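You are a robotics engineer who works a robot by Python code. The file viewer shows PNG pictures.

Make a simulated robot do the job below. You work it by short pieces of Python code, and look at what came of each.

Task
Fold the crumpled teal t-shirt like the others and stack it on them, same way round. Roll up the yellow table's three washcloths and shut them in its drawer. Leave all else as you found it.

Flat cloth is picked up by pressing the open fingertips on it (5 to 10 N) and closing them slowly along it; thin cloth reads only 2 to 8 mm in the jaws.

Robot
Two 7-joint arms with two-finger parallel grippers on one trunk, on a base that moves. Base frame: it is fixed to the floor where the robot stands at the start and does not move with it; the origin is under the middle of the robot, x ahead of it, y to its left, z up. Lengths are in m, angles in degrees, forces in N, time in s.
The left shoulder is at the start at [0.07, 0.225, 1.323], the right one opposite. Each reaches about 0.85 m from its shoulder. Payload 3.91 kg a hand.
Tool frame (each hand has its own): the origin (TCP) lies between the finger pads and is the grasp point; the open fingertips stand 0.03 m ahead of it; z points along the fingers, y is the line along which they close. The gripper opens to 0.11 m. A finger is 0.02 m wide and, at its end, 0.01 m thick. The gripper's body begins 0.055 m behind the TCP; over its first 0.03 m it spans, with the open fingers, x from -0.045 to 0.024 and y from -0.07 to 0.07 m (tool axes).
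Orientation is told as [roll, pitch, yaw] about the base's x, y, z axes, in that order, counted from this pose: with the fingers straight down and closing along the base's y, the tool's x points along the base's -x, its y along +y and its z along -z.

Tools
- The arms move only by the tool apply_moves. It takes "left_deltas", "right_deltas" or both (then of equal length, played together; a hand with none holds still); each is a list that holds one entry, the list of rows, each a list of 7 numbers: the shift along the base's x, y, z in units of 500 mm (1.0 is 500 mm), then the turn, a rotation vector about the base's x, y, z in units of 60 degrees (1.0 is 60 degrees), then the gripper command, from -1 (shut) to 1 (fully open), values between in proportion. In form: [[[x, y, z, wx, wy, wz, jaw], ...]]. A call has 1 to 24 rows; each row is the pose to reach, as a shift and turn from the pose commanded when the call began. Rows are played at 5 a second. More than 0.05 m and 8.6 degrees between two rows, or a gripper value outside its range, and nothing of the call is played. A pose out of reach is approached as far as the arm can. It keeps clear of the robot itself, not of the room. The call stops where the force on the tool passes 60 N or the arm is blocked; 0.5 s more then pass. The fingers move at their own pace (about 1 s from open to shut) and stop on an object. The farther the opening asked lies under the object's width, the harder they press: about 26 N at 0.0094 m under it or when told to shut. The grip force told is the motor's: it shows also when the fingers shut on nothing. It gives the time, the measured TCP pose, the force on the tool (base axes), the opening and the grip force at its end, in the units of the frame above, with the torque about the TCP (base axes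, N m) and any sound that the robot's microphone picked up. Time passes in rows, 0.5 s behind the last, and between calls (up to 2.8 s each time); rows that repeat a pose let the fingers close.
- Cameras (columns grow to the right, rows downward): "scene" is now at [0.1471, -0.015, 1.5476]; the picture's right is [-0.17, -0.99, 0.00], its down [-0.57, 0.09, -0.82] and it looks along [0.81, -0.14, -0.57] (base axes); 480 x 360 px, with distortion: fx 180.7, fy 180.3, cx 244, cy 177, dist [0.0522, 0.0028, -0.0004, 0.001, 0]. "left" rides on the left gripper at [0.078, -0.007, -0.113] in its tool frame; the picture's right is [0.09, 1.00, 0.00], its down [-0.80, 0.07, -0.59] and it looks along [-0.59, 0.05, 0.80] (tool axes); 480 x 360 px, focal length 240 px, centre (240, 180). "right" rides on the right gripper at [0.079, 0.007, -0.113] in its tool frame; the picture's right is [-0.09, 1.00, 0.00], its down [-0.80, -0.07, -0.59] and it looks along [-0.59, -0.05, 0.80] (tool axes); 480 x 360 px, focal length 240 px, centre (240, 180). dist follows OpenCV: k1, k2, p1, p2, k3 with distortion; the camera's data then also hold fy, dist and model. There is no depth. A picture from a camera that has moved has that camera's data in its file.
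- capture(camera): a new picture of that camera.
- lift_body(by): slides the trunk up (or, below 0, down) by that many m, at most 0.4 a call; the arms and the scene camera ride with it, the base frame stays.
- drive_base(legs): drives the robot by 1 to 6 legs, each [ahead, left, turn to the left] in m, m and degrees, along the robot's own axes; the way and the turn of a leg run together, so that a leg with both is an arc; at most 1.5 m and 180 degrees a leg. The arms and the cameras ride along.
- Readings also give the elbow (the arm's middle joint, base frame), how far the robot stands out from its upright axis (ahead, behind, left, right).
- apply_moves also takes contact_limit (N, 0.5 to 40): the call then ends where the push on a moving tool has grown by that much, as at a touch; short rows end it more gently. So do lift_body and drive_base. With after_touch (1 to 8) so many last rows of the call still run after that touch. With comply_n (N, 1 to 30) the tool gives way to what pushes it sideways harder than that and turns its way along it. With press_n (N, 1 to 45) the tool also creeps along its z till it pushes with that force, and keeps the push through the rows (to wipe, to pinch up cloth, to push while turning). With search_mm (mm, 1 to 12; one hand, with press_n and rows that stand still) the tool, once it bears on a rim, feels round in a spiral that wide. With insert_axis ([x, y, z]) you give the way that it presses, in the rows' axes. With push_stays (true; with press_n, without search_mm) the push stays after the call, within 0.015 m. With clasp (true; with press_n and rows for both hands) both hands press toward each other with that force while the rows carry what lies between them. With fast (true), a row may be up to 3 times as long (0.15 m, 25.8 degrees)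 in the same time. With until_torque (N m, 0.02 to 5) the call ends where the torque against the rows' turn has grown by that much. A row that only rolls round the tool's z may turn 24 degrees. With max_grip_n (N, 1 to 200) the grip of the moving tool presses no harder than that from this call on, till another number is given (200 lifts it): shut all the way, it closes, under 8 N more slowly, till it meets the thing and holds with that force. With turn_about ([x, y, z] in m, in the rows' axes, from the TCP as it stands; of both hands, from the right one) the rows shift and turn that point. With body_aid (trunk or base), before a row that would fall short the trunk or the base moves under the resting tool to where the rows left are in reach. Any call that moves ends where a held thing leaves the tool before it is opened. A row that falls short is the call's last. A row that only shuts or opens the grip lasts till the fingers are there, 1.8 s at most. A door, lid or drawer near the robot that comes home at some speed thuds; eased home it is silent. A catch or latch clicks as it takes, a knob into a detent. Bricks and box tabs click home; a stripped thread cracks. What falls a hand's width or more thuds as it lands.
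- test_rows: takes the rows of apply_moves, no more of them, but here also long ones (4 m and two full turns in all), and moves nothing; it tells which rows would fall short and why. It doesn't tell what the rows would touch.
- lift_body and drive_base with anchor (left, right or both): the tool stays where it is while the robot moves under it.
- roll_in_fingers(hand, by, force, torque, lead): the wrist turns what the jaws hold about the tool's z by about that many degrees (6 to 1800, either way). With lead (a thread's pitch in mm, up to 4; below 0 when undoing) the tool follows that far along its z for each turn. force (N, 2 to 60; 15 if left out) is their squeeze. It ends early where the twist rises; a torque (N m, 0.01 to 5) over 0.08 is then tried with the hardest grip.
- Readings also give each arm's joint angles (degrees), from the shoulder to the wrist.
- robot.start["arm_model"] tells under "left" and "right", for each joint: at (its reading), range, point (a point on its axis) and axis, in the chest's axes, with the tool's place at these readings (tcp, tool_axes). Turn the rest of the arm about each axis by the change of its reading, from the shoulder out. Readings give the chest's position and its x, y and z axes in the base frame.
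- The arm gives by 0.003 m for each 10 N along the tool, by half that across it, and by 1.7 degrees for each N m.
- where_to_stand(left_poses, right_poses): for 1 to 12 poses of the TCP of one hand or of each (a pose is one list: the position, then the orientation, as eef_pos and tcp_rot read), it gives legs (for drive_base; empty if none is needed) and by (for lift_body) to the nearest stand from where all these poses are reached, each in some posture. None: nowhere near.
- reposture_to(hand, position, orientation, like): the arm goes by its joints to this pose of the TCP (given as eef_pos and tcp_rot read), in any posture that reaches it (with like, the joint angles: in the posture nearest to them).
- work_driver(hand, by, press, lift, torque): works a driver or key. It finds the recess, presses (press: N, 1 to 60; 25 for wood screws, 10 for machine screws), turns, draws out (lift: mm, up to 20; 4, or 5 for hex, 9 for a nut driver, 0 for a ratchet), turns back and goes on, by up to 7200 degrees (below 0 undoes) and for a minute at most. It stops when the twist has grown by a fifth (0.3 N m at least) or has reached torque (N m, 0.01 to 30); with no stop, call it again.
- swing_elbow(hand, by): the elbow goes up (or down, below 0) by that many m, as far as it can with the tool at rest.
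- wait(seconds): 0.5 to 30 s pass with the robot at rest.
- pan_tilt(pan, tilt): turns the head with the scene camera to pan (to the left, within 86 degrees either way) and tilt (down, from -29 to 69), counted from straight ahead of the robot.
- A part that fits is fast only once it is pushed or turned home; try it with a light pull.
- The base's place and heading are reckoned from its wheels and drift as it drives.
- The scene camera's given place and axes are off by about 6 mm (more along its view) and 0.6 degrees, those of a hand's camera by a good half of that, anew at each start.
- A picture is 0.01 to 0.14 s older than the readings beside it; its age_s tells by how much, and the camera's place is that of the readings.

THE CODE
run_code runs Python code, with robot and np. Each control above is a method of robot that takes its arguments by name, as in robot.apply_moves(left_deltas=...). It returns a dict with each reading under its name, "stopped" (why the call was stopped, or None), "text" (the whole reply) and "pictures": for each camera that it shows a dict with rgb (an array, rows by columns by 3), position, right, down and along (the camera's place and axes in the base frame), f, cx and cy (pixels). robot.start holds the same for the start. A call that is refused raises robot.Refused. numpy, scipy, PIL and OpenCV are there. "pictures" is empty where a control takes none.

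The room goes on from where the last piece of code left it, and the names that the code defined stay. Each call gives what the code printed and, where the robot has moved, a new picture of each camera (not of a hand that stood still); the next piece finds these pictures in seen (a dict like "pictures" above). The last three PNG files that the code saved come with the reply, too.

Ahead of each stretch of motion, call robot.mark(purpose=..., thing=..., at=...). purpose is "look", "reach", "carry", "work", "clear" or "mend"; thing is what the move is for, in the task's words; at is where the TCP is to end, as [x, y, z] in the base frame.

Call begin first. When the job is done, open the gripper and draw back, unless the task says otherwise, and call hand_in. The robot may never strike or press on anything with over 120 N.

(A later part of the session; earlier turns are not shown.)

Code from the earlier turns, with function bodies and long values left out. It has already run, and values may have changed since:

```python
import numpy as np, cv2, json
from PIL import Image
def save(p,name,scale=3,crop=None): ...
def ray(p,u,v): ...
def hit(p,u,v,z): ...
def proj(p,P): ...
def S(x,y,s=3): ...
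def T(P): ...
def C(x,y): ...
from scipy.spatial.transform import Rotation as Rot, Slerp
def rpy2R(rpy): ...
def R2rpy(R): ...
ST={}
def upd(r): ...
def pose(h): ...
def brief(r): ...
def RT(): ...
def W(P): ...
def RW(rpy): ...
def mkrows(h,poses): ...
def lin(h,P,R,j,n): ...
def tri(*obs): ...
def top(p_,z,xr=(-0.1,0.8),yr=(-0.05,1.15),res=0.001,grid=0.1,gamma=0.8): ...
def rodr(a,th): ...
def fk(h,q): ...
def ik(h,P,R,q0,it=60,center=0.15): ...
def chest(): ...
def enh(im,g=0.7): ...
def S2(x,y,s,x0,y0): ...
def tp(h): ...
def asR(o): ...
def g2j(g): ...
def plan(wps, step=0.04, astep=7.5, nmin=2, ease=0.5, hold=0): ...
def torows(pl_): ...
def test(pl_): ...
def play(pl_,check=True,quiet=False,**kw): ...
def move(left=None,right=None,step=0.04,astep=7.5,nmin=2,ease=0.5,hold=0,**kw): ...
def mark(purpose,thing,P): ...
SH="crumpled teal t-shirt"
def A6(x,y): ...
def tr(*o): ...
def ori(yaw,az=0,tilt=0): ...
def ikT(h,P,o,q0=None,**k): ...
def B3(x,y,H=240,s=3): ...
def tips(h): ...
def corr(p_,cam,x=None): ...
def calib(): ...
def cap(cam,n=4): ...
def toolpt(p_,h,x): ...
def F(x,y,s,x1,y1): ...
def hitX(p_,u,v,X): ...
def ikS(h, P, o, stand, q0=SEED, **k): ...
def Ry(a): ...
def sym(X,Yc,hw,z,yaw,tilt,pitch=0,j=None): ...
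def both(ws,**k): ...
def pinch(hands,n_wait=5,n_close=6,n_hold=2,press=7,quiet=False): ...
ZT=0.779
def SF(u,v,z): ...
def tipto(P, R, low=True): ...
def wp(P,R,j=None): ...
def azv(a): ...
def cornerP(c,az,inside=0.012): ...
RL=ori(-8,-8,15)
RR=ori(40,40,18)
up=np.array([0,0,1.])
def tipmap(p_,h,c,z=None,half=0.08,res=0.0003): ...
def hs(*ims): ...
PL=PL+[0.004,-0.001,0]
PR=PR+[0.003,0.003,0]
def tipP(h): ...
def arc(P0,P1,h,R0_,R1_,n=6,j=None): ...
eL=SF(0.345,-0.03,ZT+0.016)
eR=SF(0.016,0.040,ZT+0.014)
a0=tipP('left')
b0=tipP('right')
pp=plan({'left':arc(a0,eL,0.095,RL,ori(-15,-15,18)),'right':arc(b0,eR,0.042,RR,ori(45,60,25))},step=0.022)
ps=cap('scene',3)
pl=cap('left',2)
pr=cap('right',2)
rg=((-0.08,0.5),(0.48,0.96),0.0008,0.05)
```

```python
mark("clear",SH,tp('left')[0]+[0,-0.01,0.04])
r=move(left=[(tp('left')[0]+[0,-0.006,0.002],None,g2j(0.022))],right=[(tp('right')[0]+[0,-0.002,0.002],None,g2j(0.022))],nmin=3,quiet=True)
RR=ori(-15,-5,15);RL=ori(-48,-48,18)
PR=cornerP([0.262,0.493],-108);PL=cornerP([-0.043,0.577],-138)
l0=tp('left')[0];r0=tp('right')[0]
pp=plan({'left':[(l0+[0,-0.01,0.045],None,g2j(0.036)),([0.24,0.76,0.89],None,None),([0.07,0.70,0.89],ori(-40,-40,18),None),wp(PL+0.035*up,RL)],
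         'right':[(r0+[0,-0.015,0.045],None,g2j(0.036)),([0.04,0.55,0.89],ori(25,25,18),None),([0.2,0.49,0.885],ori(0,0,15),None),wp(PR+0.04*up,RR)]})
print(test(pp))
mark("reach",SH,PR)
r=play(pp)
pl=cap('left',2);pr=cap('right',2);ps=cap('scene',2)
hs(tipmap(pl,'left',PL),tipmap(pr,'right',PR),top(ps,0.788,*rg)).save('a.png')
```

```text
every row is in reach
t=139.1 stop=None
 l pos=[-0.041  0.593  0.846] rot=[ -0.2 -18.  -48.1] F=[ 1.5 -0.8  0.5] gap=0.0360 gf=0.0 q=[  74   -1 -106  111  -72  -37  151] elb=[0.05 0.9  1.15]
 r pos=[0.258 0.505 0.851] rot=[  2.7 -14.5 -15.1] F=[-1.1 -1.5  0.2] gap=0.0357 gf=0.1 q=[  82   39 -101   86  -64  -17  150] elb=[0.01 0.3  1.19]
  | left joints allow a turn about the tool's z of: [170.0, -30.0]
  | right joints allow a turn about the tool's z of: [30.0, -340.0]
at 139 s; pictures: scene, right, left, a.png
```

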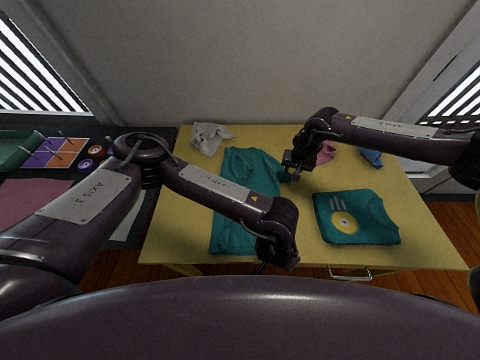

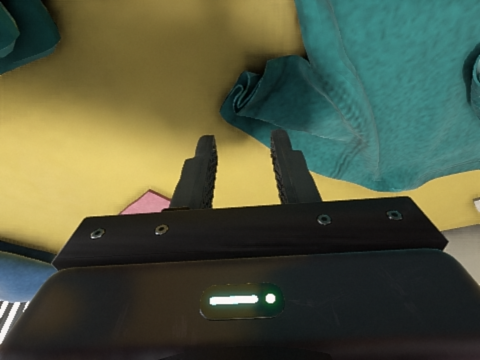

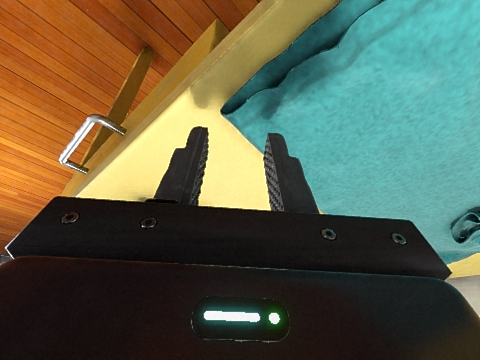

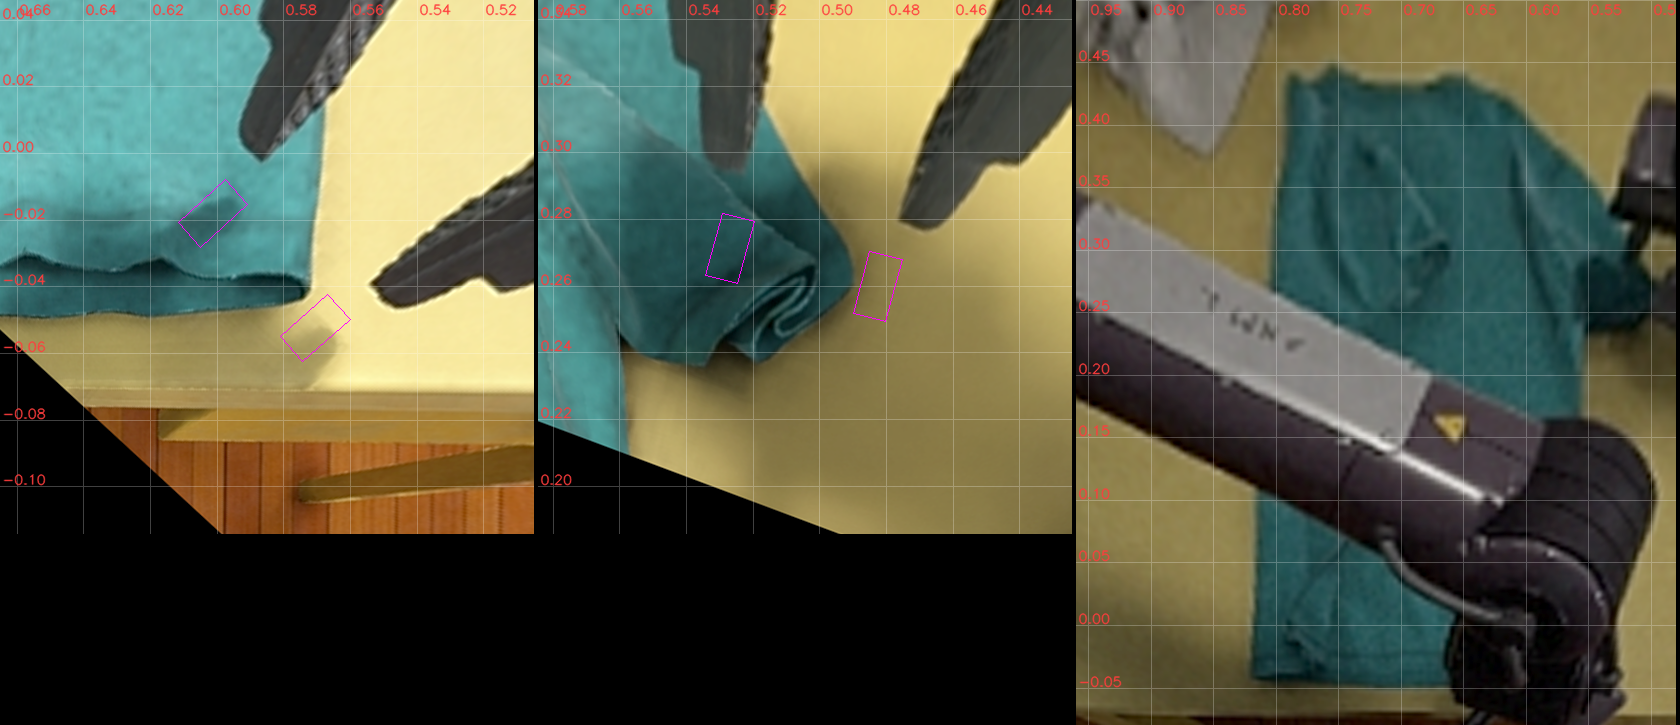

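```python
RR=ori(28,28,10);PR=np.array([0.286,0.506,ZT]);PL=PL+[0.002,-0.002,0]
r=move(left=[wp(PL+0.02*up,RL),wp(PL+0.003*up,RL)],right=[wp(PR+0.025*up,RR,g2j(0.03)),wp(PR+0.003*up,RR)],step=0.015,quiet=True)
r=pinch(['left','right'],n_wait=4,n_close=5,n_hold=4)
eR=SF(0.365,0.015,ZT+0.022);eL=SF(0.014,-0.066,ZT+0.014)
a0=tipP('left');a0[2]=ZT+0.002;b0=tipP('right');b0[2]=ZT+0.002
pp=plan({'left':arc(a0,eL,0.034,RL,ori(-42,-55,22)),'right':arc(b0,eR,0.09,RR,ori(-12,0,18))},step=0.022)
print(len(pp['left']),test(pp))
mark("work",SH,eR)
r=play(pp)
ps=cap('scene',3);pl=cap('left',2);pr=cap('right',2)
hs(*[top(x,0.788,*rg) for x in(ps,pl,pr)]).save('a.png')
```

```text
t=149.8 stop=None
 l pos=[-0.037  0.589  0.814] rot=[  0.  -18.  -47.7] F=[0.9 2.4 7.2] gap=0.0027 gf=19.0 q=[  71   -2 -110  106  -66  -39  144] elb=[0.05 0.9  1.13]
 r pos=[0.282 0.504 0.815] rot=[ -0.1 -10.3  28.3] F=[-0.4 -0.4  6.8] gap=0.0024 gf=9.7 q=[  82   33 -109   72  -56   -2  102] elb=[0.02 0.33 1.19]
  | left joints allow a turn about the tool's z of: [130.0, -50.0]
  | right joints allow a turn about the tool's z of: [80.0, -290.0]
16 every row is in reach
t=154.1 stop=None
 l pos=[-0.035  0.685  0.822] rot=[ -5.  -21.2 -41.4] F=[0.7 1.  1.5] gap=0.0024 gf=19.2 q=[  72   23 -113  125  -52  -45  135] elb=[0.03 1.03 1.14]
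 r pos=[0.319 0.726 0.83 ] rot=[  3.9 -17.4 -12.8] F=[-0.9 -0.4  1.4] gap=0.0024 gf=8.9 q=[  78   -4 -102   44  -62  -15  150] elb=[0.06 0.52 1.17]
  | left joints allow a turn about the tool's z of: [340.0, -210.0]
  | right joints allow a turn about the tool's z of: [130.0, -350.0]
at 154 s; pictures: scene, right, left, a.png
```

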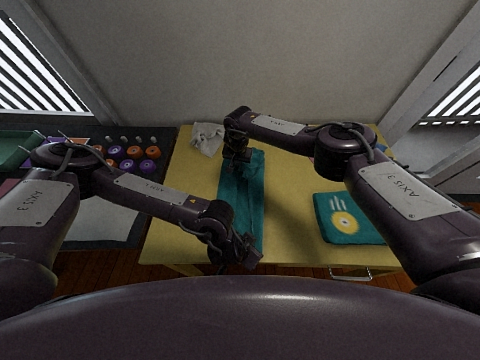

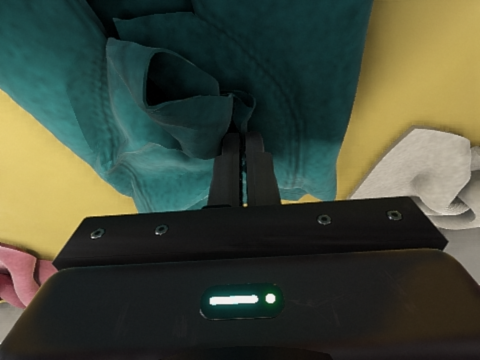

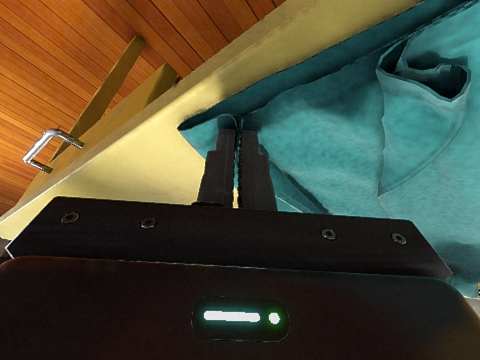

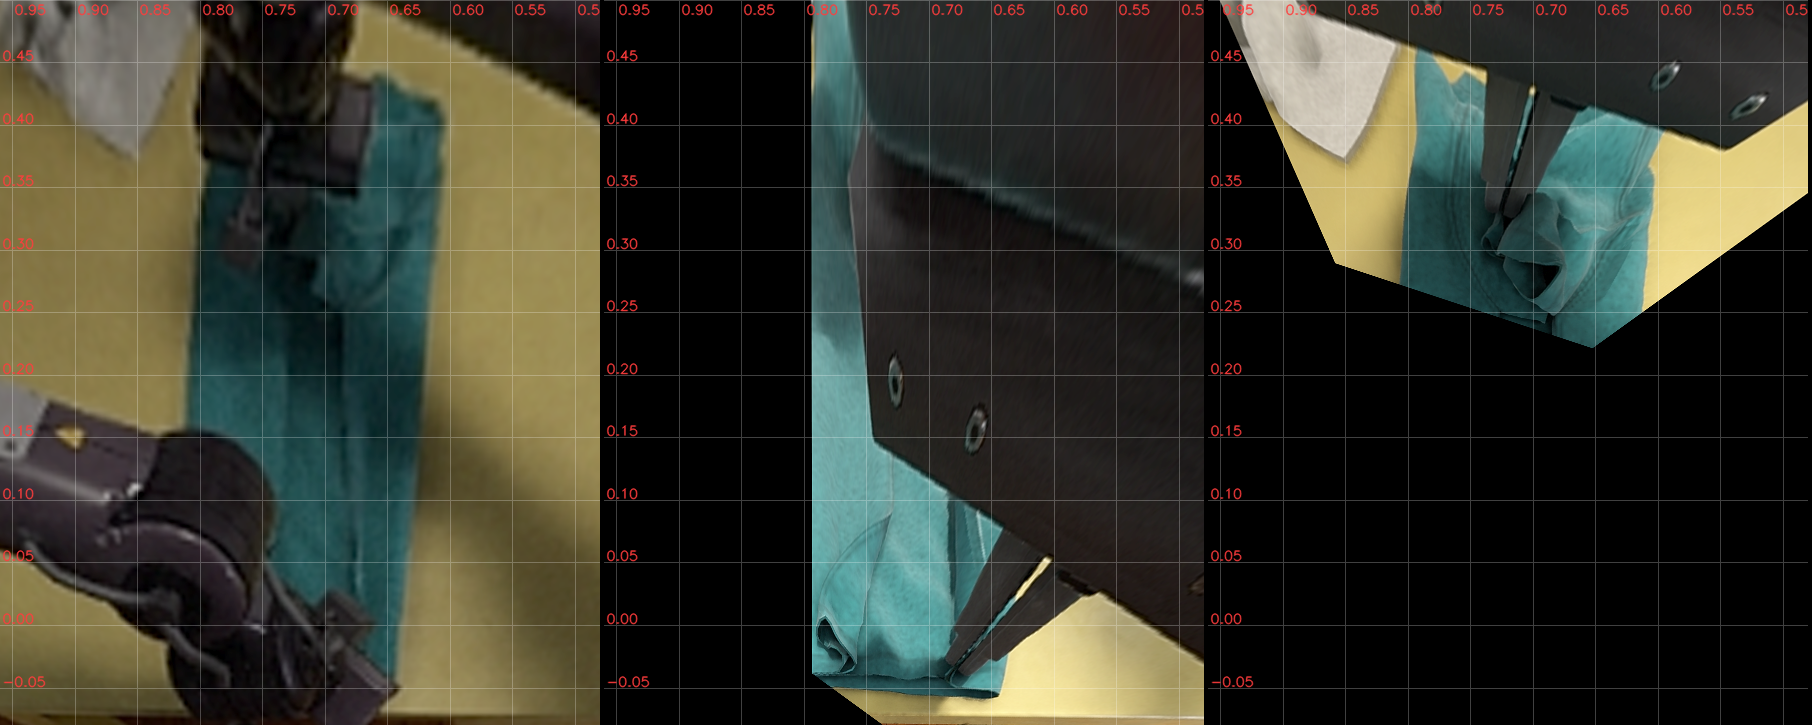

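```python
mark("clear",SH,tp('right')[0]+[0,0.02,0.05])
l0=tp('left')[0];r0=tp('right')[0]
r=move(left=[(l0+[0,0.002,0.0],None,None),(l0+[0,0.006,0.003],None,g2j(0.02))],right=[(r0+[0.004,0.016,0.002],None,None),(r0+[0.004,0.022,0.004],None,g2j(0.02))],nmin=5,quiet=True)
r=move(left=[(l0+[0,0.02,0.045],None,g2j(0.03)),([0.02,0.86,0.90],ori(-80,-80,20),None)],right=[(r0+[0,0.025,0.05],None,g2j(0.03)),([0.30,0.60,0.92],ori(60,50,15),None)])
ps=cap('scene',3);pl=cap('left',2);pr=cap('right',2)
rg=((-0.08,0.5),(0.56,0.88),0.0006,0.05)
hs(*[top(x,0.788,*rg) for x in(ps,pl,pr)]).save('a.png')
```

```text
t=159.5 stop=None
 l pos=[0.02 0.86 0.9 ] rot=[  0.  -20.2 -79.7] F=[ 1.4  0.6 -0.1] gap=0.0306 gf=0.0 q=[  92   70 -114  136  -54   -9   70] elb=[-0.11  1.2   1.23]
 r pos=[0.3   0.6   0.919] rot=[ -2.7 -15.   60.3] F=[-0.7  0.4  0.9] gap=0.0303 gf=0.1 q=[  95   26 -110   76  -59    8   83] elb=[0.04 0.36 1.25]
  | left joints allow a turn about the tool's z of: [240.0, -100.0]
  | right joints allow a turn about the tool's z of: [100.0, -270.0]
at 160 s; pictures: scene, right, left, a.png
```

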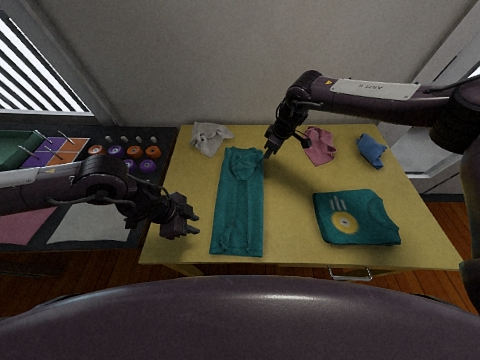

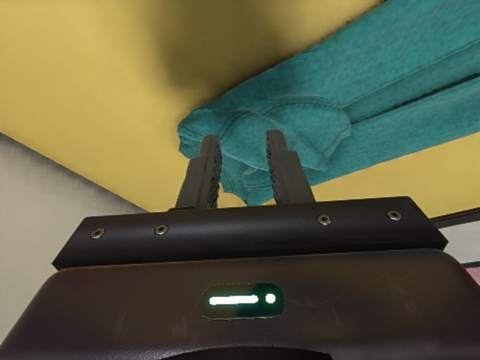

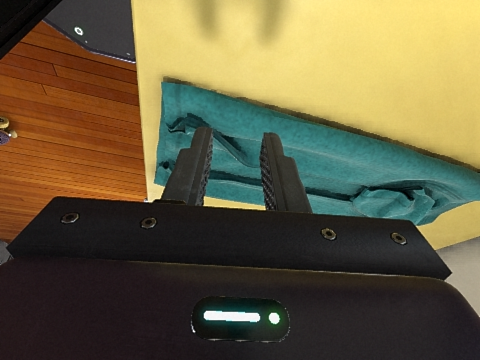

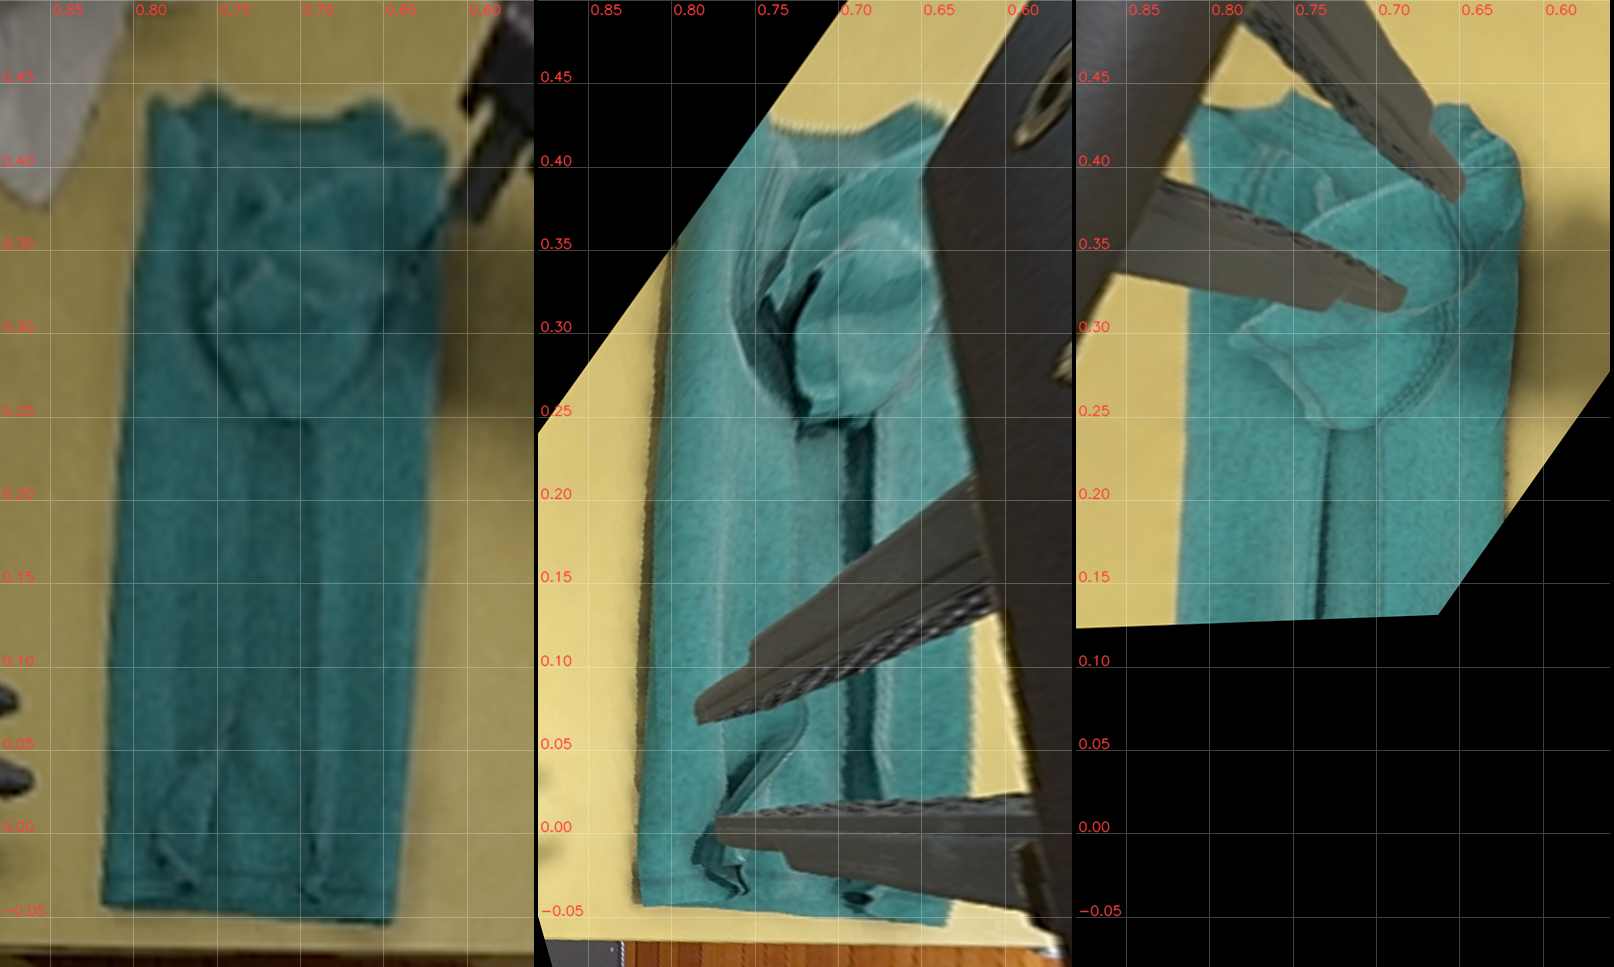

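```python
Rb=ori(-90,-90,8)
pp=plan({'left':[wp([0.0,0.815,ZT+0.04],Rb,g2j(0.015)),wp([0.0,0.803,ZT+0.0125],Rb),wp([0.002,0.77,ZT+0.013],Rb),wp([0.004,0.735,ZT+0.014],Rb),wp([0.02,0.725,ZT+0.05],Rb),([0.12,0.80,0.90],ori(-90,-90,15),g2j(0.036))]},step=0.022)
print(test(pp))
mark("work",SH,[0.004,0.735,0.825])
r=play(pp)
for X0,Z0 in[(-0.298,1.235),(-0.25,1.235),(-0.25,1.18),(-0.22,1.235),(-0.22,1.2)]:
    R=ori(-95,-95,12);R2=ori(85,85,12)
    print(X0,Z0,ikS('left',tipto([0.428,0.775,ZT],R),R,(X0,0.7,Z0)),ikS('right',tipto([0.41,0.63,ZT],R2),R2,(X0,0.7,Z0)))
ps=cap('scene',3);pl=cap('left',2)
hs(*[top(x,0.788,*rg) for x in(ps,pl)]).save('a.png')
```

```text
every row is in reach
t=163.7 stop=None
 l pos=[0.12 0.8  0.9 ] rot=[ -0.3 -15.2 -90.1] F=[ 0.9 -0.1 -0.4] gap=0.0347 gf=0.1 q=[  92   44 -107  112  -61    1   67] elb=[-0.    1.12  1.23]
 r pos=[0.3   0.6   0.919] rot=[ -2.7 -15.   60.3] F=[ 0.1 -1.8 -0.6] gap=0.0303 gf=0.1 q=[  95   26 -109   76  -59    8   83] elb=[0.04 0.36 1.25]
  | left joints allow a turn about the tool's z of: [250.0, -110.0]
-0.298 1.235 [  74   -9 -146    4   -1   68   88] e=0.166 m=1 elb=[0.05 0.87 1.14] [  74  -10 -146    4   -2   66   97] e=0.160 m=1 elb=[0.05 0.54 1.14]
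-0.25 1.235 [  71  -11 -146    3   -5   69   84] e=0.138 m=1 elb=[0.09 0.86 1.13] [  77   -9 -146   17  -36   52   66] e=0.015 m=1 elb=[0.1  0.53 1.16]
-0.25 1.18 [  82   -9 -146   15  -30   64   63] e=0.074 m=1 elb=[0.11 0.87 1.13] [  85   -5 -134   24  -52   45   53] e=0.000 m=12 elb=[0.11 0.51 1.14]
-0.22 1.235 [  79   -7 -145   20  -39   51   53] e=0.000 m=1 elb=[0.13 0.88 1.16] [  78   -1 -114   25  -60   25   40] e=0.000 m=22 elb=[0.14 0.5  1.16]
-0.22 1.2 [  84   -5 -136   24  -51   46   43] e=0.000 m=10 elb=[0.14 0.89 1.15] [  81    4 -107   32  -66   19   38] e=0.000 m=18 elb=[0.14 0.48 1.15]
at 164 s; pictures: scene, left, a.png
```

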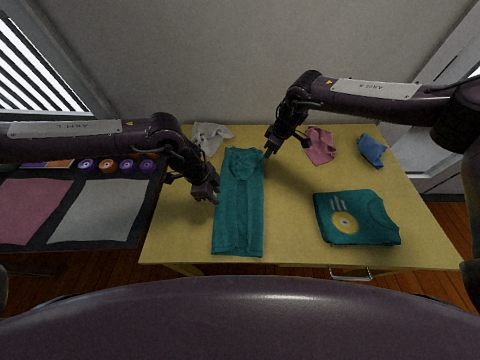

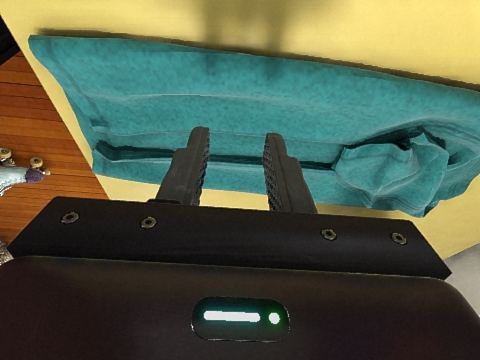

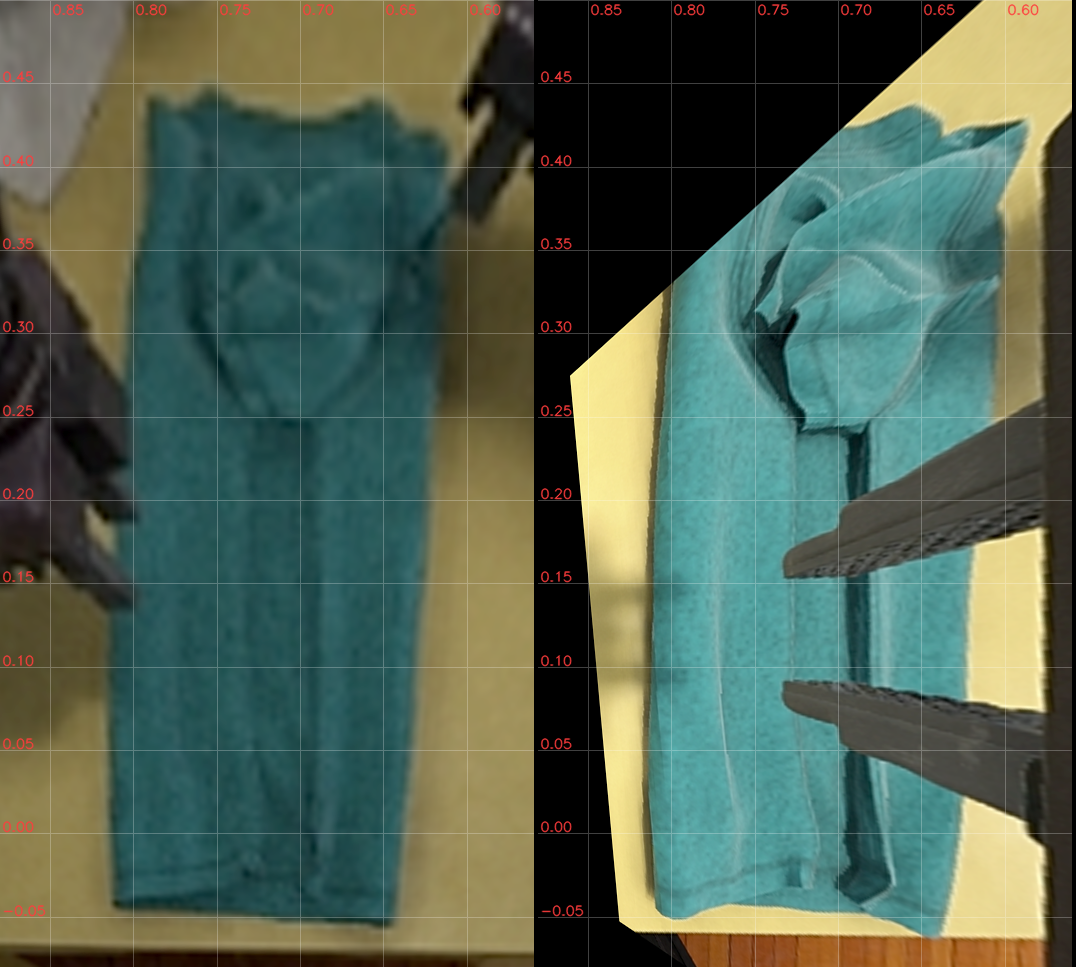

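```python
RL=ori(-93,-93,12);RR=ori(85,85,12)
PL=np.array([0.424,0.772,ZT]);PR=np.array([0.408,0.634,ZT])
mark("reach",SH,PL)
r=upd(robot.drive_base(legs=[[0.088,0.0,0.0]]));r=upd(robot.lift_body(by=-0.025));print(T(np.array(ST['chest position'])),r['stopped'])
pp=plan({'left':[wp(PL+0.045*up,RL,g2j(0.04))],'right':[wp(PR+0.045*up,RR,g2j(0.04))]});print(test(pp))
r=play(pp)
pl=cap('left',2);pr=cap('right',2)
hs(tipmap(pl,'left',PL,0.787),tipmap(pr,'right',PR,0.787)).save('a.png')
```

```text
[-0.21   0.701  1.207] None
every row is in reach
t=169.4 stop=None
 l pos=[0.424 0.779 0.856] rot=[  0.  -11.9 -92.8] F=[1.8 0.8 0.1] gap=0.0405 gf=0.0 q=[  89    6 -117   41  -63   29   39] elb=[0.16 0.94 1.2 ]
 r pos=[0.408 0.628 0.855] rot=[ -0.  -12.1  85. ] F=[-1.3  0.1  0.6] gap=0.0394 gf=0.1 q=[  92   10 -118   54  -58   25   55] elb=[0.15 0.44 1.21]
  | left joints allow a turn about the tool's z of: [240.0, -160.0]
  | right joints allow a turn about the tool's z of: [140.0, -250.0]
at 169 s; pictures: scene, right, left, a.png
```

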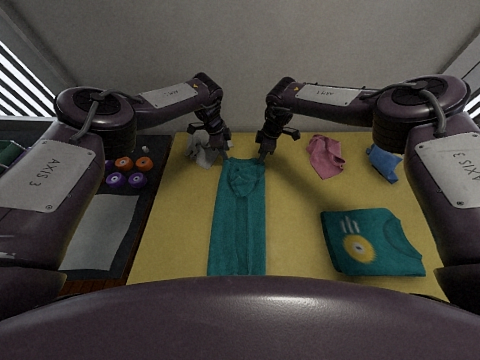

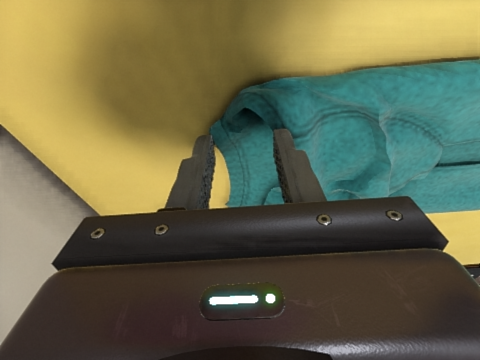

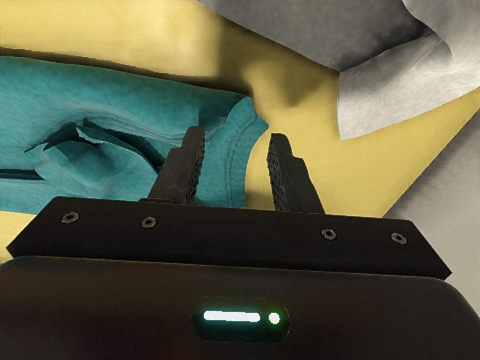

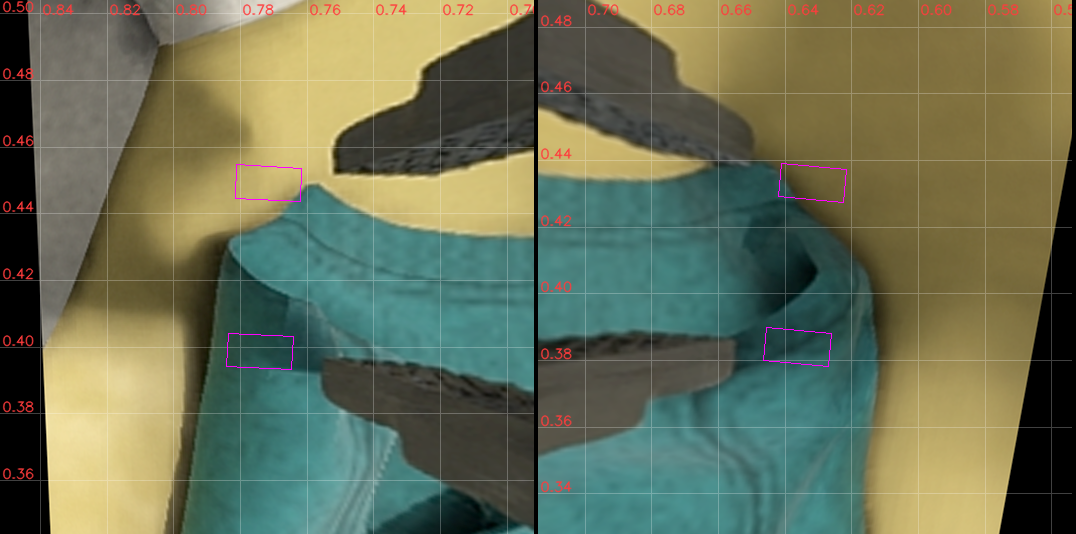

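```python
PL=np.array([0.421,0.774,ZT]);PR=np.array([0.405,0.631,ZT])
r=move(left=[wp(PL+0.007*up,RL)],right=[wp(PR+0.007*up,RR)],step=0.015,quiet=True)
r=pinch(['left','right'],n_wait=4,n_close=6,n_hold=4)
mark("work",SH,[0.32,0.78,0.93])
def hf(dx,dy,h,pit,j=None): 
    return wp(PL+[dx,dy,h],Ry(-pit)@RL,j),wp(PR+[dx,dy,h],Ry(-pit)@RR,j)
r=play(both([hf(-0.012,0.001,0.04,0),hf(-0.055,0.004,0.095,3),hf(-0.115,0.007,0.125,6)],step=0.025))
```

```text
t=179.5 stop=None
 l pos=[0.421 0.778 0.815] rot=[ -0.3 -12.2 -93.3] F=[-0.9  0.7  6.8] gap=0.0037 gf=26.4 q=[  84    2 -119   34  -60   30   37] elb=[0.15 0.92 1.17]
 r pos=[0.404 0.626 0.816] rot=[  0.3 -12.2  85.1] F=[-1.5 -0.8  6.8] gap=0.0078 gf=3.2 q=[  87    9 -119   50  -55   24   53] elb=[0.15 0.45 1.18]
  | left joints allow a turn about the tool's z of: [240.0, -160.0]
  | right joints allow a turn about the tool's z of: [150.0, -250.0]
t=182.3 stop=None
 l pos=[0.304 0.787 0.932] rot=[  6.3 -11.5 -94. ] F=[2.4 0.3 0.2] gap=0.0037 gf=26.1 q=[  98   34 -104   96  -67    6   60] elb=[0.11 1.08 1.24]
 r pos=[0.286 0.631 0.933] rot=[ -6.3 -12.2  86.2] F=[0.7 0.  1.3] gap=0.0034 gf=24.7 q=[ 102   32 -108  101  -63    5   75] elb=[0.11 0.33 1.26]
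  | left joints allow a turn about the tool's z of: [250.0, -120.0]
  | right joints allow a turn about the tool's z of: [100.0, -260.0]
at 182 s; pictures: scene, right, left
```

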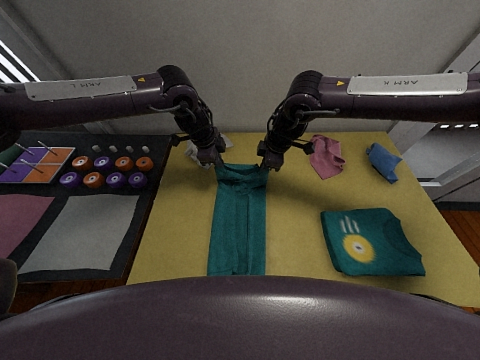

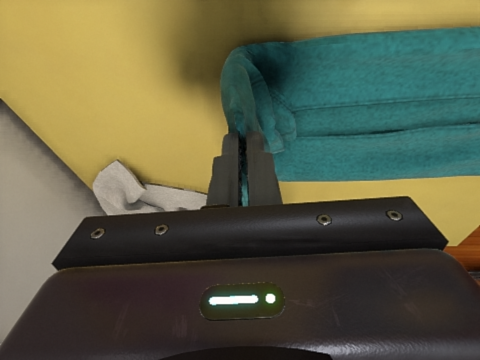

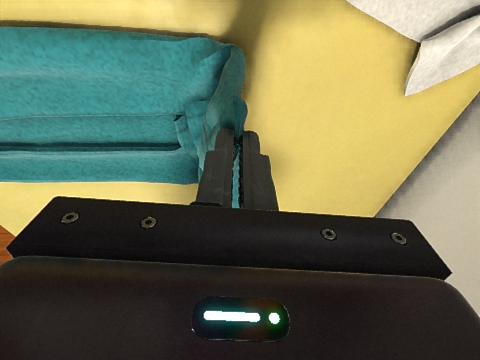

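```python
mark("work",SH,[-0.035,0.80,0.83])
r=upd(robot.drive_base(legs=[[-0.19,0.012,0.0]]));brief(r)
def hf2(x,h,pit,j=None,dy=0): 
    return wp([x,0.799+dy,ZT+h],Ry(-pit)@ori(-93,-93,14),j),wp([x-0.011,0.654+dy,ZT+h],Ry(-pit)@ori(85,85,14),j)
pp=both([hf2(0.05,0.105,14,dy=-0.004),hf2(-0.005,0.06,20),hf2(-0.025,0.032,22)],step=0.022);print(test(pp))
r=play(pp)
ps=cap('scene',3);pl=cap('left',2);pr=cap('right',2)
rg=((-0.1,0.3),(0.56,0.88),0.0006,0.05)
hs(*[top(x,0.795,*rg) for x in(ps,pl,pr)]).save('a.png')
```

```text
t=184.5 stop=None
 l pos=[0.116 0.8   0.932] rot=[  6.4 -11.5 -93.9] F=[-0.7  1.9 -0.8] gap=0.0037 gf=26.1 q=[  98   34 -104   96  -67    6   60] elb=[-0.07  1.09  1.24]
 r pos=[0.099 0.644 0.933] rot=[ -6.3 -12.2  86.3] F=[0. 0. 1.] gap=0.0034 gf=24.3 q=[ 102   32 -108  101  -63    5   75] elb=[-0.07  0.35  1.26]
every row is in reach
t=187.1 stop=None
 l pos=[-0.036  0.806  0.84 ] rot=[ 22.5 -11.8 -98. ] F=[1.6 0.4 0.4] gap=0.0034 gf=25.8 q=[  84   49 -114  130  -47  -38   62] elb=[-0.12  1.15  1.18]
 r pos=[-0.048  0.647  0.841] rot=[-22.7 -14.7  90.6] F=[0.5 0.7 0.3] gap=0.0034 gf=24.2 q=[  88   38 -120  131  -47  -42   80] elb=[-0.09  0.31  1.19]
  | left joints allow a turn about the tool's z of: [250.0, -120.0]
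  | right joints allow a turn about the tool's z of: [100.0, -270.0]
at 187 s; pictures: scene, right, left, a.png
```

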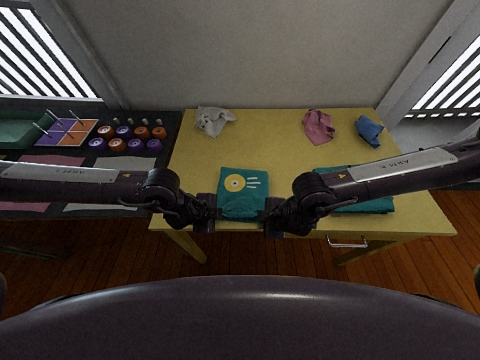

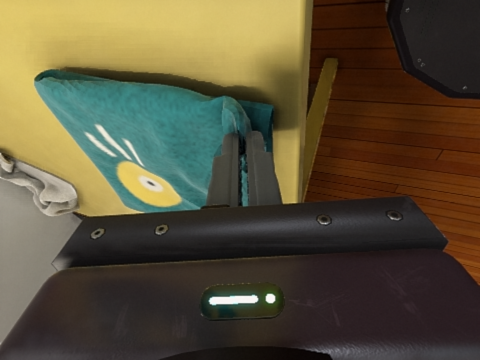

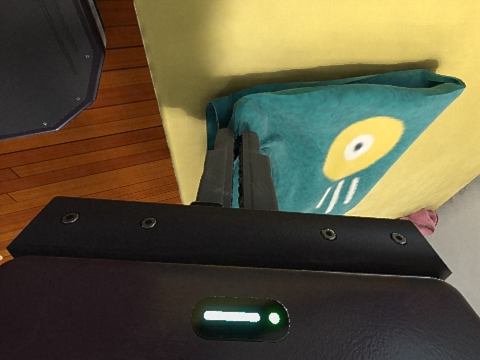

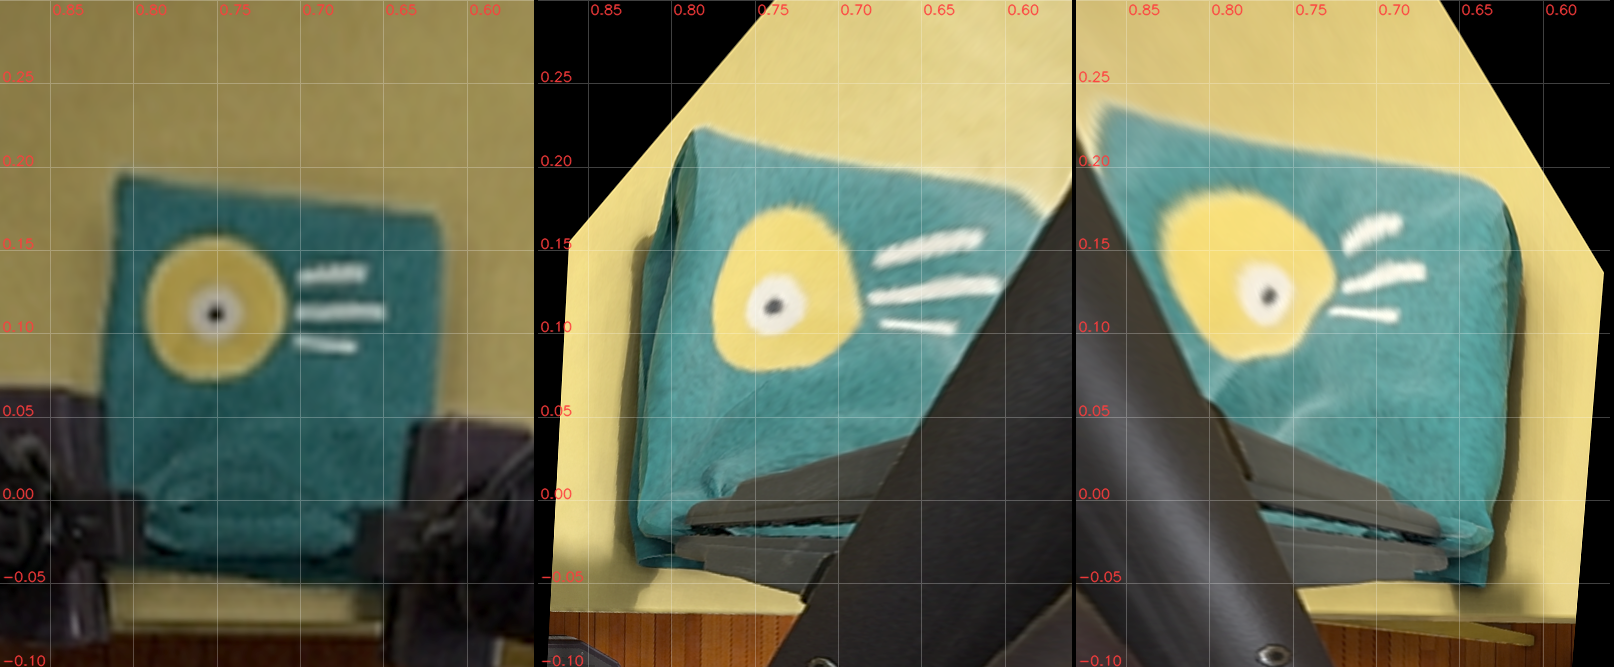

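```python
r=play(both([hf2(-0.028,0.024,24),hf2(-0.04,0.026,24,j=g2j(0.025))],nmin=5),quiet=True)
mark("clear",SH,[-0.04,0.80,0.87])
r=play(both([hf2(-0.052,0.045,22,j=g2j(0.035)),hf2(-0.04,0.07,16,j=g2j(0.05))],step=0.02))
ps=cap('scene',3);pl=cap('left',2);pr=cap('right',2)
rg=((-0.1,0.25),(0.58,0.86),0.0005,0.05)
hs(*[top(x,0.79,*rg) for x in(ps,pl,pr)]).save('a.png')
save(np.hstack([enh(pl['rgb'][40:215,150:330]),enh(pr['rgb'][40:215,150:330])]),'b.png',4)
```

```text
t=191.1 stop=None
 l pos=[-0.047  0.806  0.878] rot=[ 16.7 -12.8 -96.8] F=[ 2.1 -0.1  0.9] gap=0.0503 gf=0.0 q=[  90   49 -110  134  -58  -26   72] elb=[-0.12  1.15  1.2 ]
 r pos=[-0.06   0.647  0.88 ] rot=[-16.5 -14.7  89.1] F=[-1.6 -0.8 -0.7] gap=0.0503 gf=0.0 q=[  94   40 -114  135  -58  -30   90] elb=[-0.09  0.31  1.22]
  | left joints allow a turn about the tool's z of: [250.0, -100.0]
  | right joints allow a turn about the tool's z of: [80.0, -270.0]
at 191 s; pictures: scene, right, left, a.png, b.png
```

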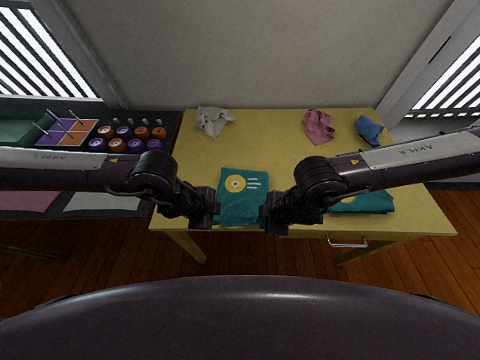

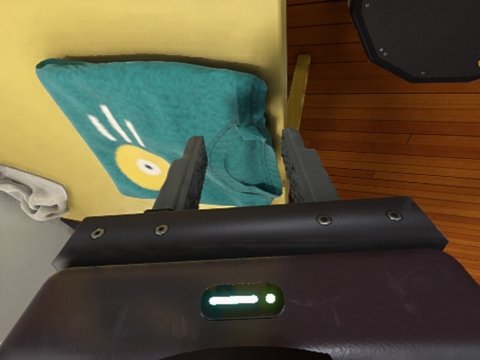

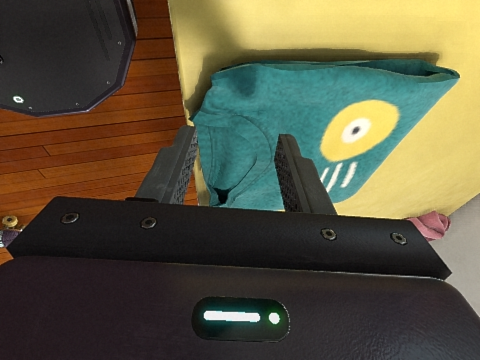

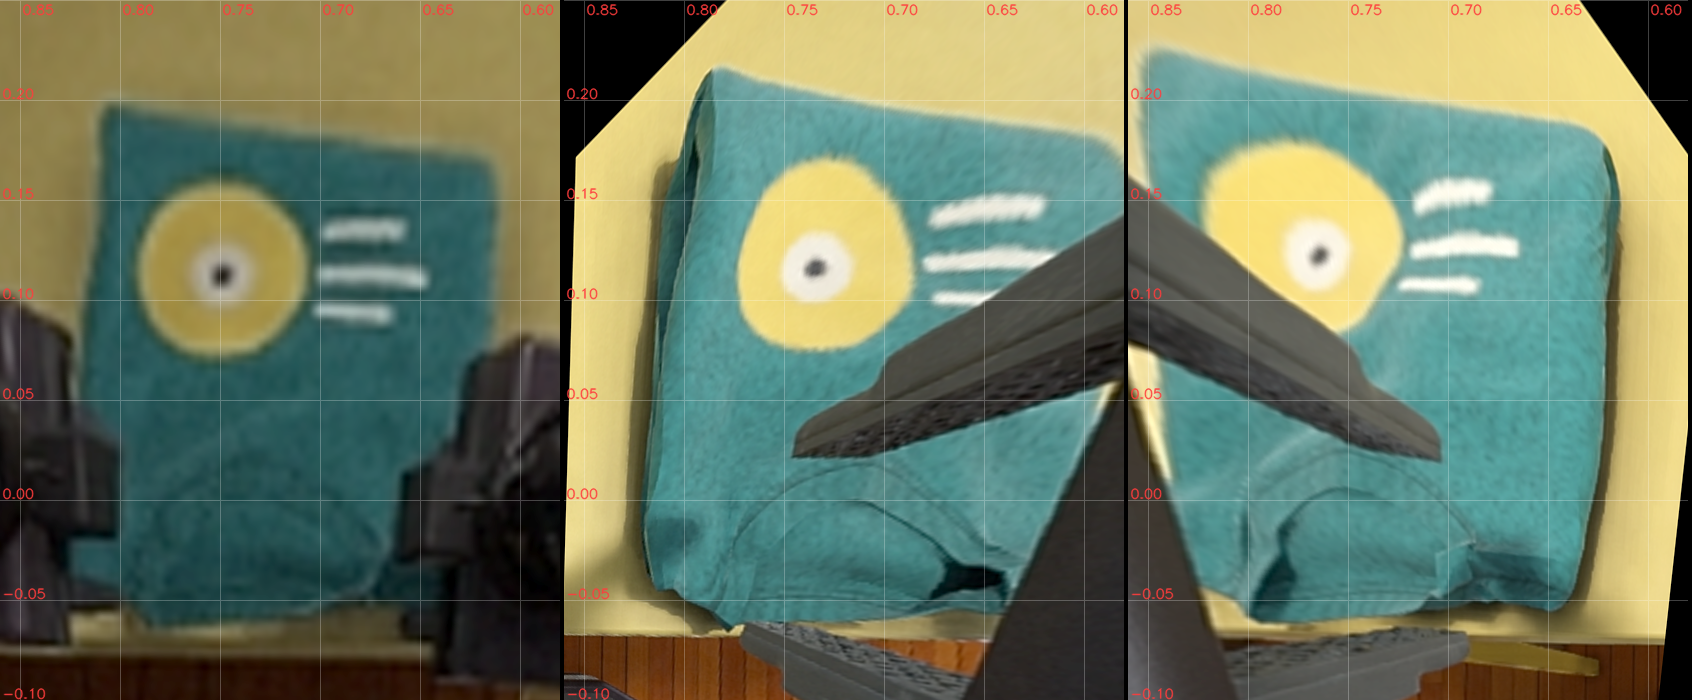

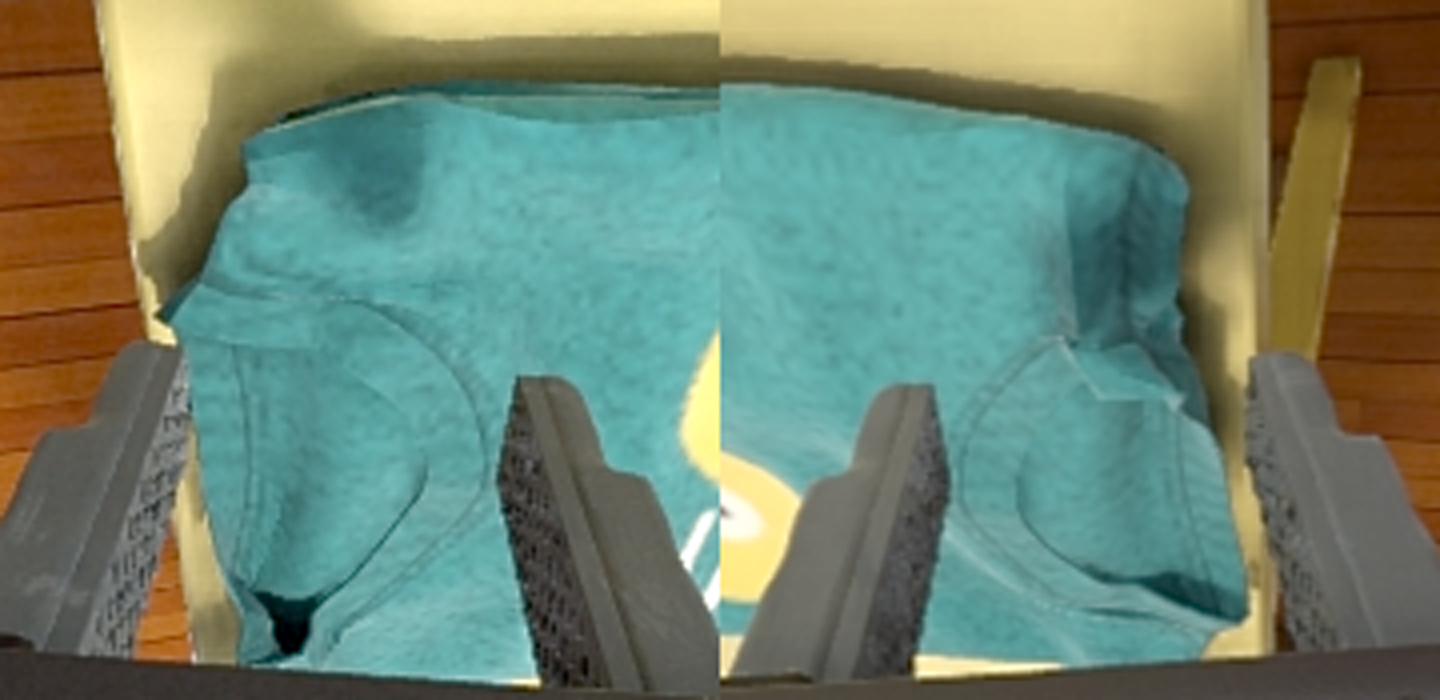

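```python
def Rz(a): return Rot.from_euler('z',a,degrees=True).as_matrix()
GL=Rz(-4)@Ry(-12)@ori(-90,-90,12);GR=Rz(-4)@Ry(-12)@ori(90,90,12)
def pair(c,ang,pit=0,hw=0.07,j=None):
    # c: middle between the fingertips; ang: turn from the pick-up heading
    v=Rz(ang-4)@np.array([0,hw,0]);M=Rz(ang-4)@Ry(-pit)@Rz(4)
    return wp(np.array(c)+v,M@GL,j),wp(np.array(c)-v,M@GR,j)
for st in [(-0.36,0.10,1.30,25),(-0.38,0.12,1.30,35),(-0.38,0.2,1.30,15),(-0.42,0.05,1.30,40)]:
    print(st)
    for c in([0.083,0.43,1.04],[0.086,0.3,0.96],[0.088,0.232,0.825]):
        a,b=pair(c,96);print('  ',ikS('left',a[0],a[1],st,[80,30,-105,100,-60,-25,120]),ikS('right',b[0],b[1],st,[80,30,-105,70,-60,0,0]))
st=(-0.40,0.713,1.30,0)
for ang in(0,35,60,70):
    a,b=pair([0.10,0.72,1.05],ang);print(ang,ikS('left',a[0],a[1],st,[80,30,-105,100,-60,-25,120]),ikS('right',b[0],b[1],st,[80,30,-105,70,-60,0,0]))
```

```text
(-0.36, 0.1, 1.3, 25)
   [ 116   32 -115  114  -74   -1  145] e=0.000 m=9 elb=[-0.24  0.56  1.41] [ 104  -16 -137   35  -48   62    4] e=0.000 m=6 elb=[0.01 0.13 1.35]
   [ 102    9 -112  107  -75   -9  163] e=0.000 m=8 elb=[-0.14  0.48  1.35] [  94   15 -110   65  -66   26  -14] e=0.000 m=18 elb=[ 0.09 -0.01  1.32]
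   [  68    0 -103   84  -80  -37  152] e=0.000 m=3 elb=[-0.14  0.43  1.18] [  74   23 -101   61  -63   11  -29] e=0.000 m=20 elb=[ 0.08 -0.05  1.22]
(-0.38, 0.12, 1.3, 35)
   [ 113   13 -112  100  -72    2  141] e=0.000 m=11 elb=[-0.26  0.54  1.41] [ 103    8 -118   50  -68   41  -11] e=0.000 m=16 elb=[0.06 0.12 1.36]
   [  99   -7 -109   92  -76   -8  154] e=0.000 m=8 elb=[-0.18  0.46  1.34] [  94   36 -108   78  -67   21  -14] e=0.000 m=16 elb=[ 0.1  -0.01  1.31]
   [ 57 -14 -90  66 -82 -49 132] e=0.000 m=2 elb=[-0.21  0.41  1.14] [ 71  42 -97  72 -62   9 -29] e=0.000 m=21 elb=[ 0.09 -0.05  1.22]
(-0.38, 0.2, 1.3, 15)
   [ 118   25 -116  118  -76    2  165] e=0.000 m=6 elb=[-0.16  0.61  1.43] [ 105  -14 -131   41  -57   58  -10] e=0.000 m=8 elb=[-0.01  0.16  1.36]
   [  97    2 -107  102  -83  -10  171] e=0.023 m=1 elb=[-0.08  0.5   1.33] [  95   14 -112   65  -67   30  -24] e=0.000 m=17 elb=[0.04 0.02 1.32]
   [  67   -9 -103   74  -83  -34  163] e=0.003 m=1 elb=[-0.1   0.44  1.18] [  76   20 -105   56  -65   16  -40] e=0.000 m=18 elb=[ 0.03 -0.01  1.23]
(-0.42, 0.05, 1.3, 40)
   [ 107    8 -110   79  -72    3  122] e=0.000 m=11 elb=[-0.31  0.47  1.38] [ 100   -5 -146   26  -41   70    7] e=0.020 m=1 elb=[-0.02  0.14  1.34]
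   [  94   -7 -106   77  -75   -9  135] e=0.000 m=9 elb=[-0.25  0.41  1.32] [  93   27 -110   57  -68   28  -19] e=0.000 m=16 elb=[0.06 0.   1.31]
   [ 52 -13 -76  56 -72 -58 103] e=0.000 m=9 elb=[-0.28  0.35  1.13] [ 73  34 -99  54 -63  16 -31] e=0.000 m=21 elb=[ 0.06 -0.04  1.22]
0 [ 107   37 -105  105  -66    6   65] e=0.000 m=18 elb=[-0.09  1.1   1.37] [ 107   34 -105  108  -66    3   77] e=0.000 m=17 elb=[-0.09  0.34  1.37]
35 [ 113   30 -109  116  -69   -1  115] e=0.000 m=15 elb=[-0.09  1.07  1.4 ] [ 105   29 -106   90  -65   18   32] e=0.000 m=19 elb=[-0.07  0.36  1.37]
60 [ 118   18 -112  115  -72    3  150] e=0.000 m=12 elb=[-0.07  1.01  1.43] [ 106   18 -111   73  -66   32    3] e=0.000 m=18 elb=[-0.05  0.41  1.38]
70 [ 118   13 -112  112  -74    5  162] e=0.000 m=10 elb=[-0.07  0.98  1.44] [ 107   12 -115   66  -67   38   -9] e=0.000 m=17 elb=[-0.05  0.44  1.38]
at 191 s; pictures: none, as the robot has not moved
```

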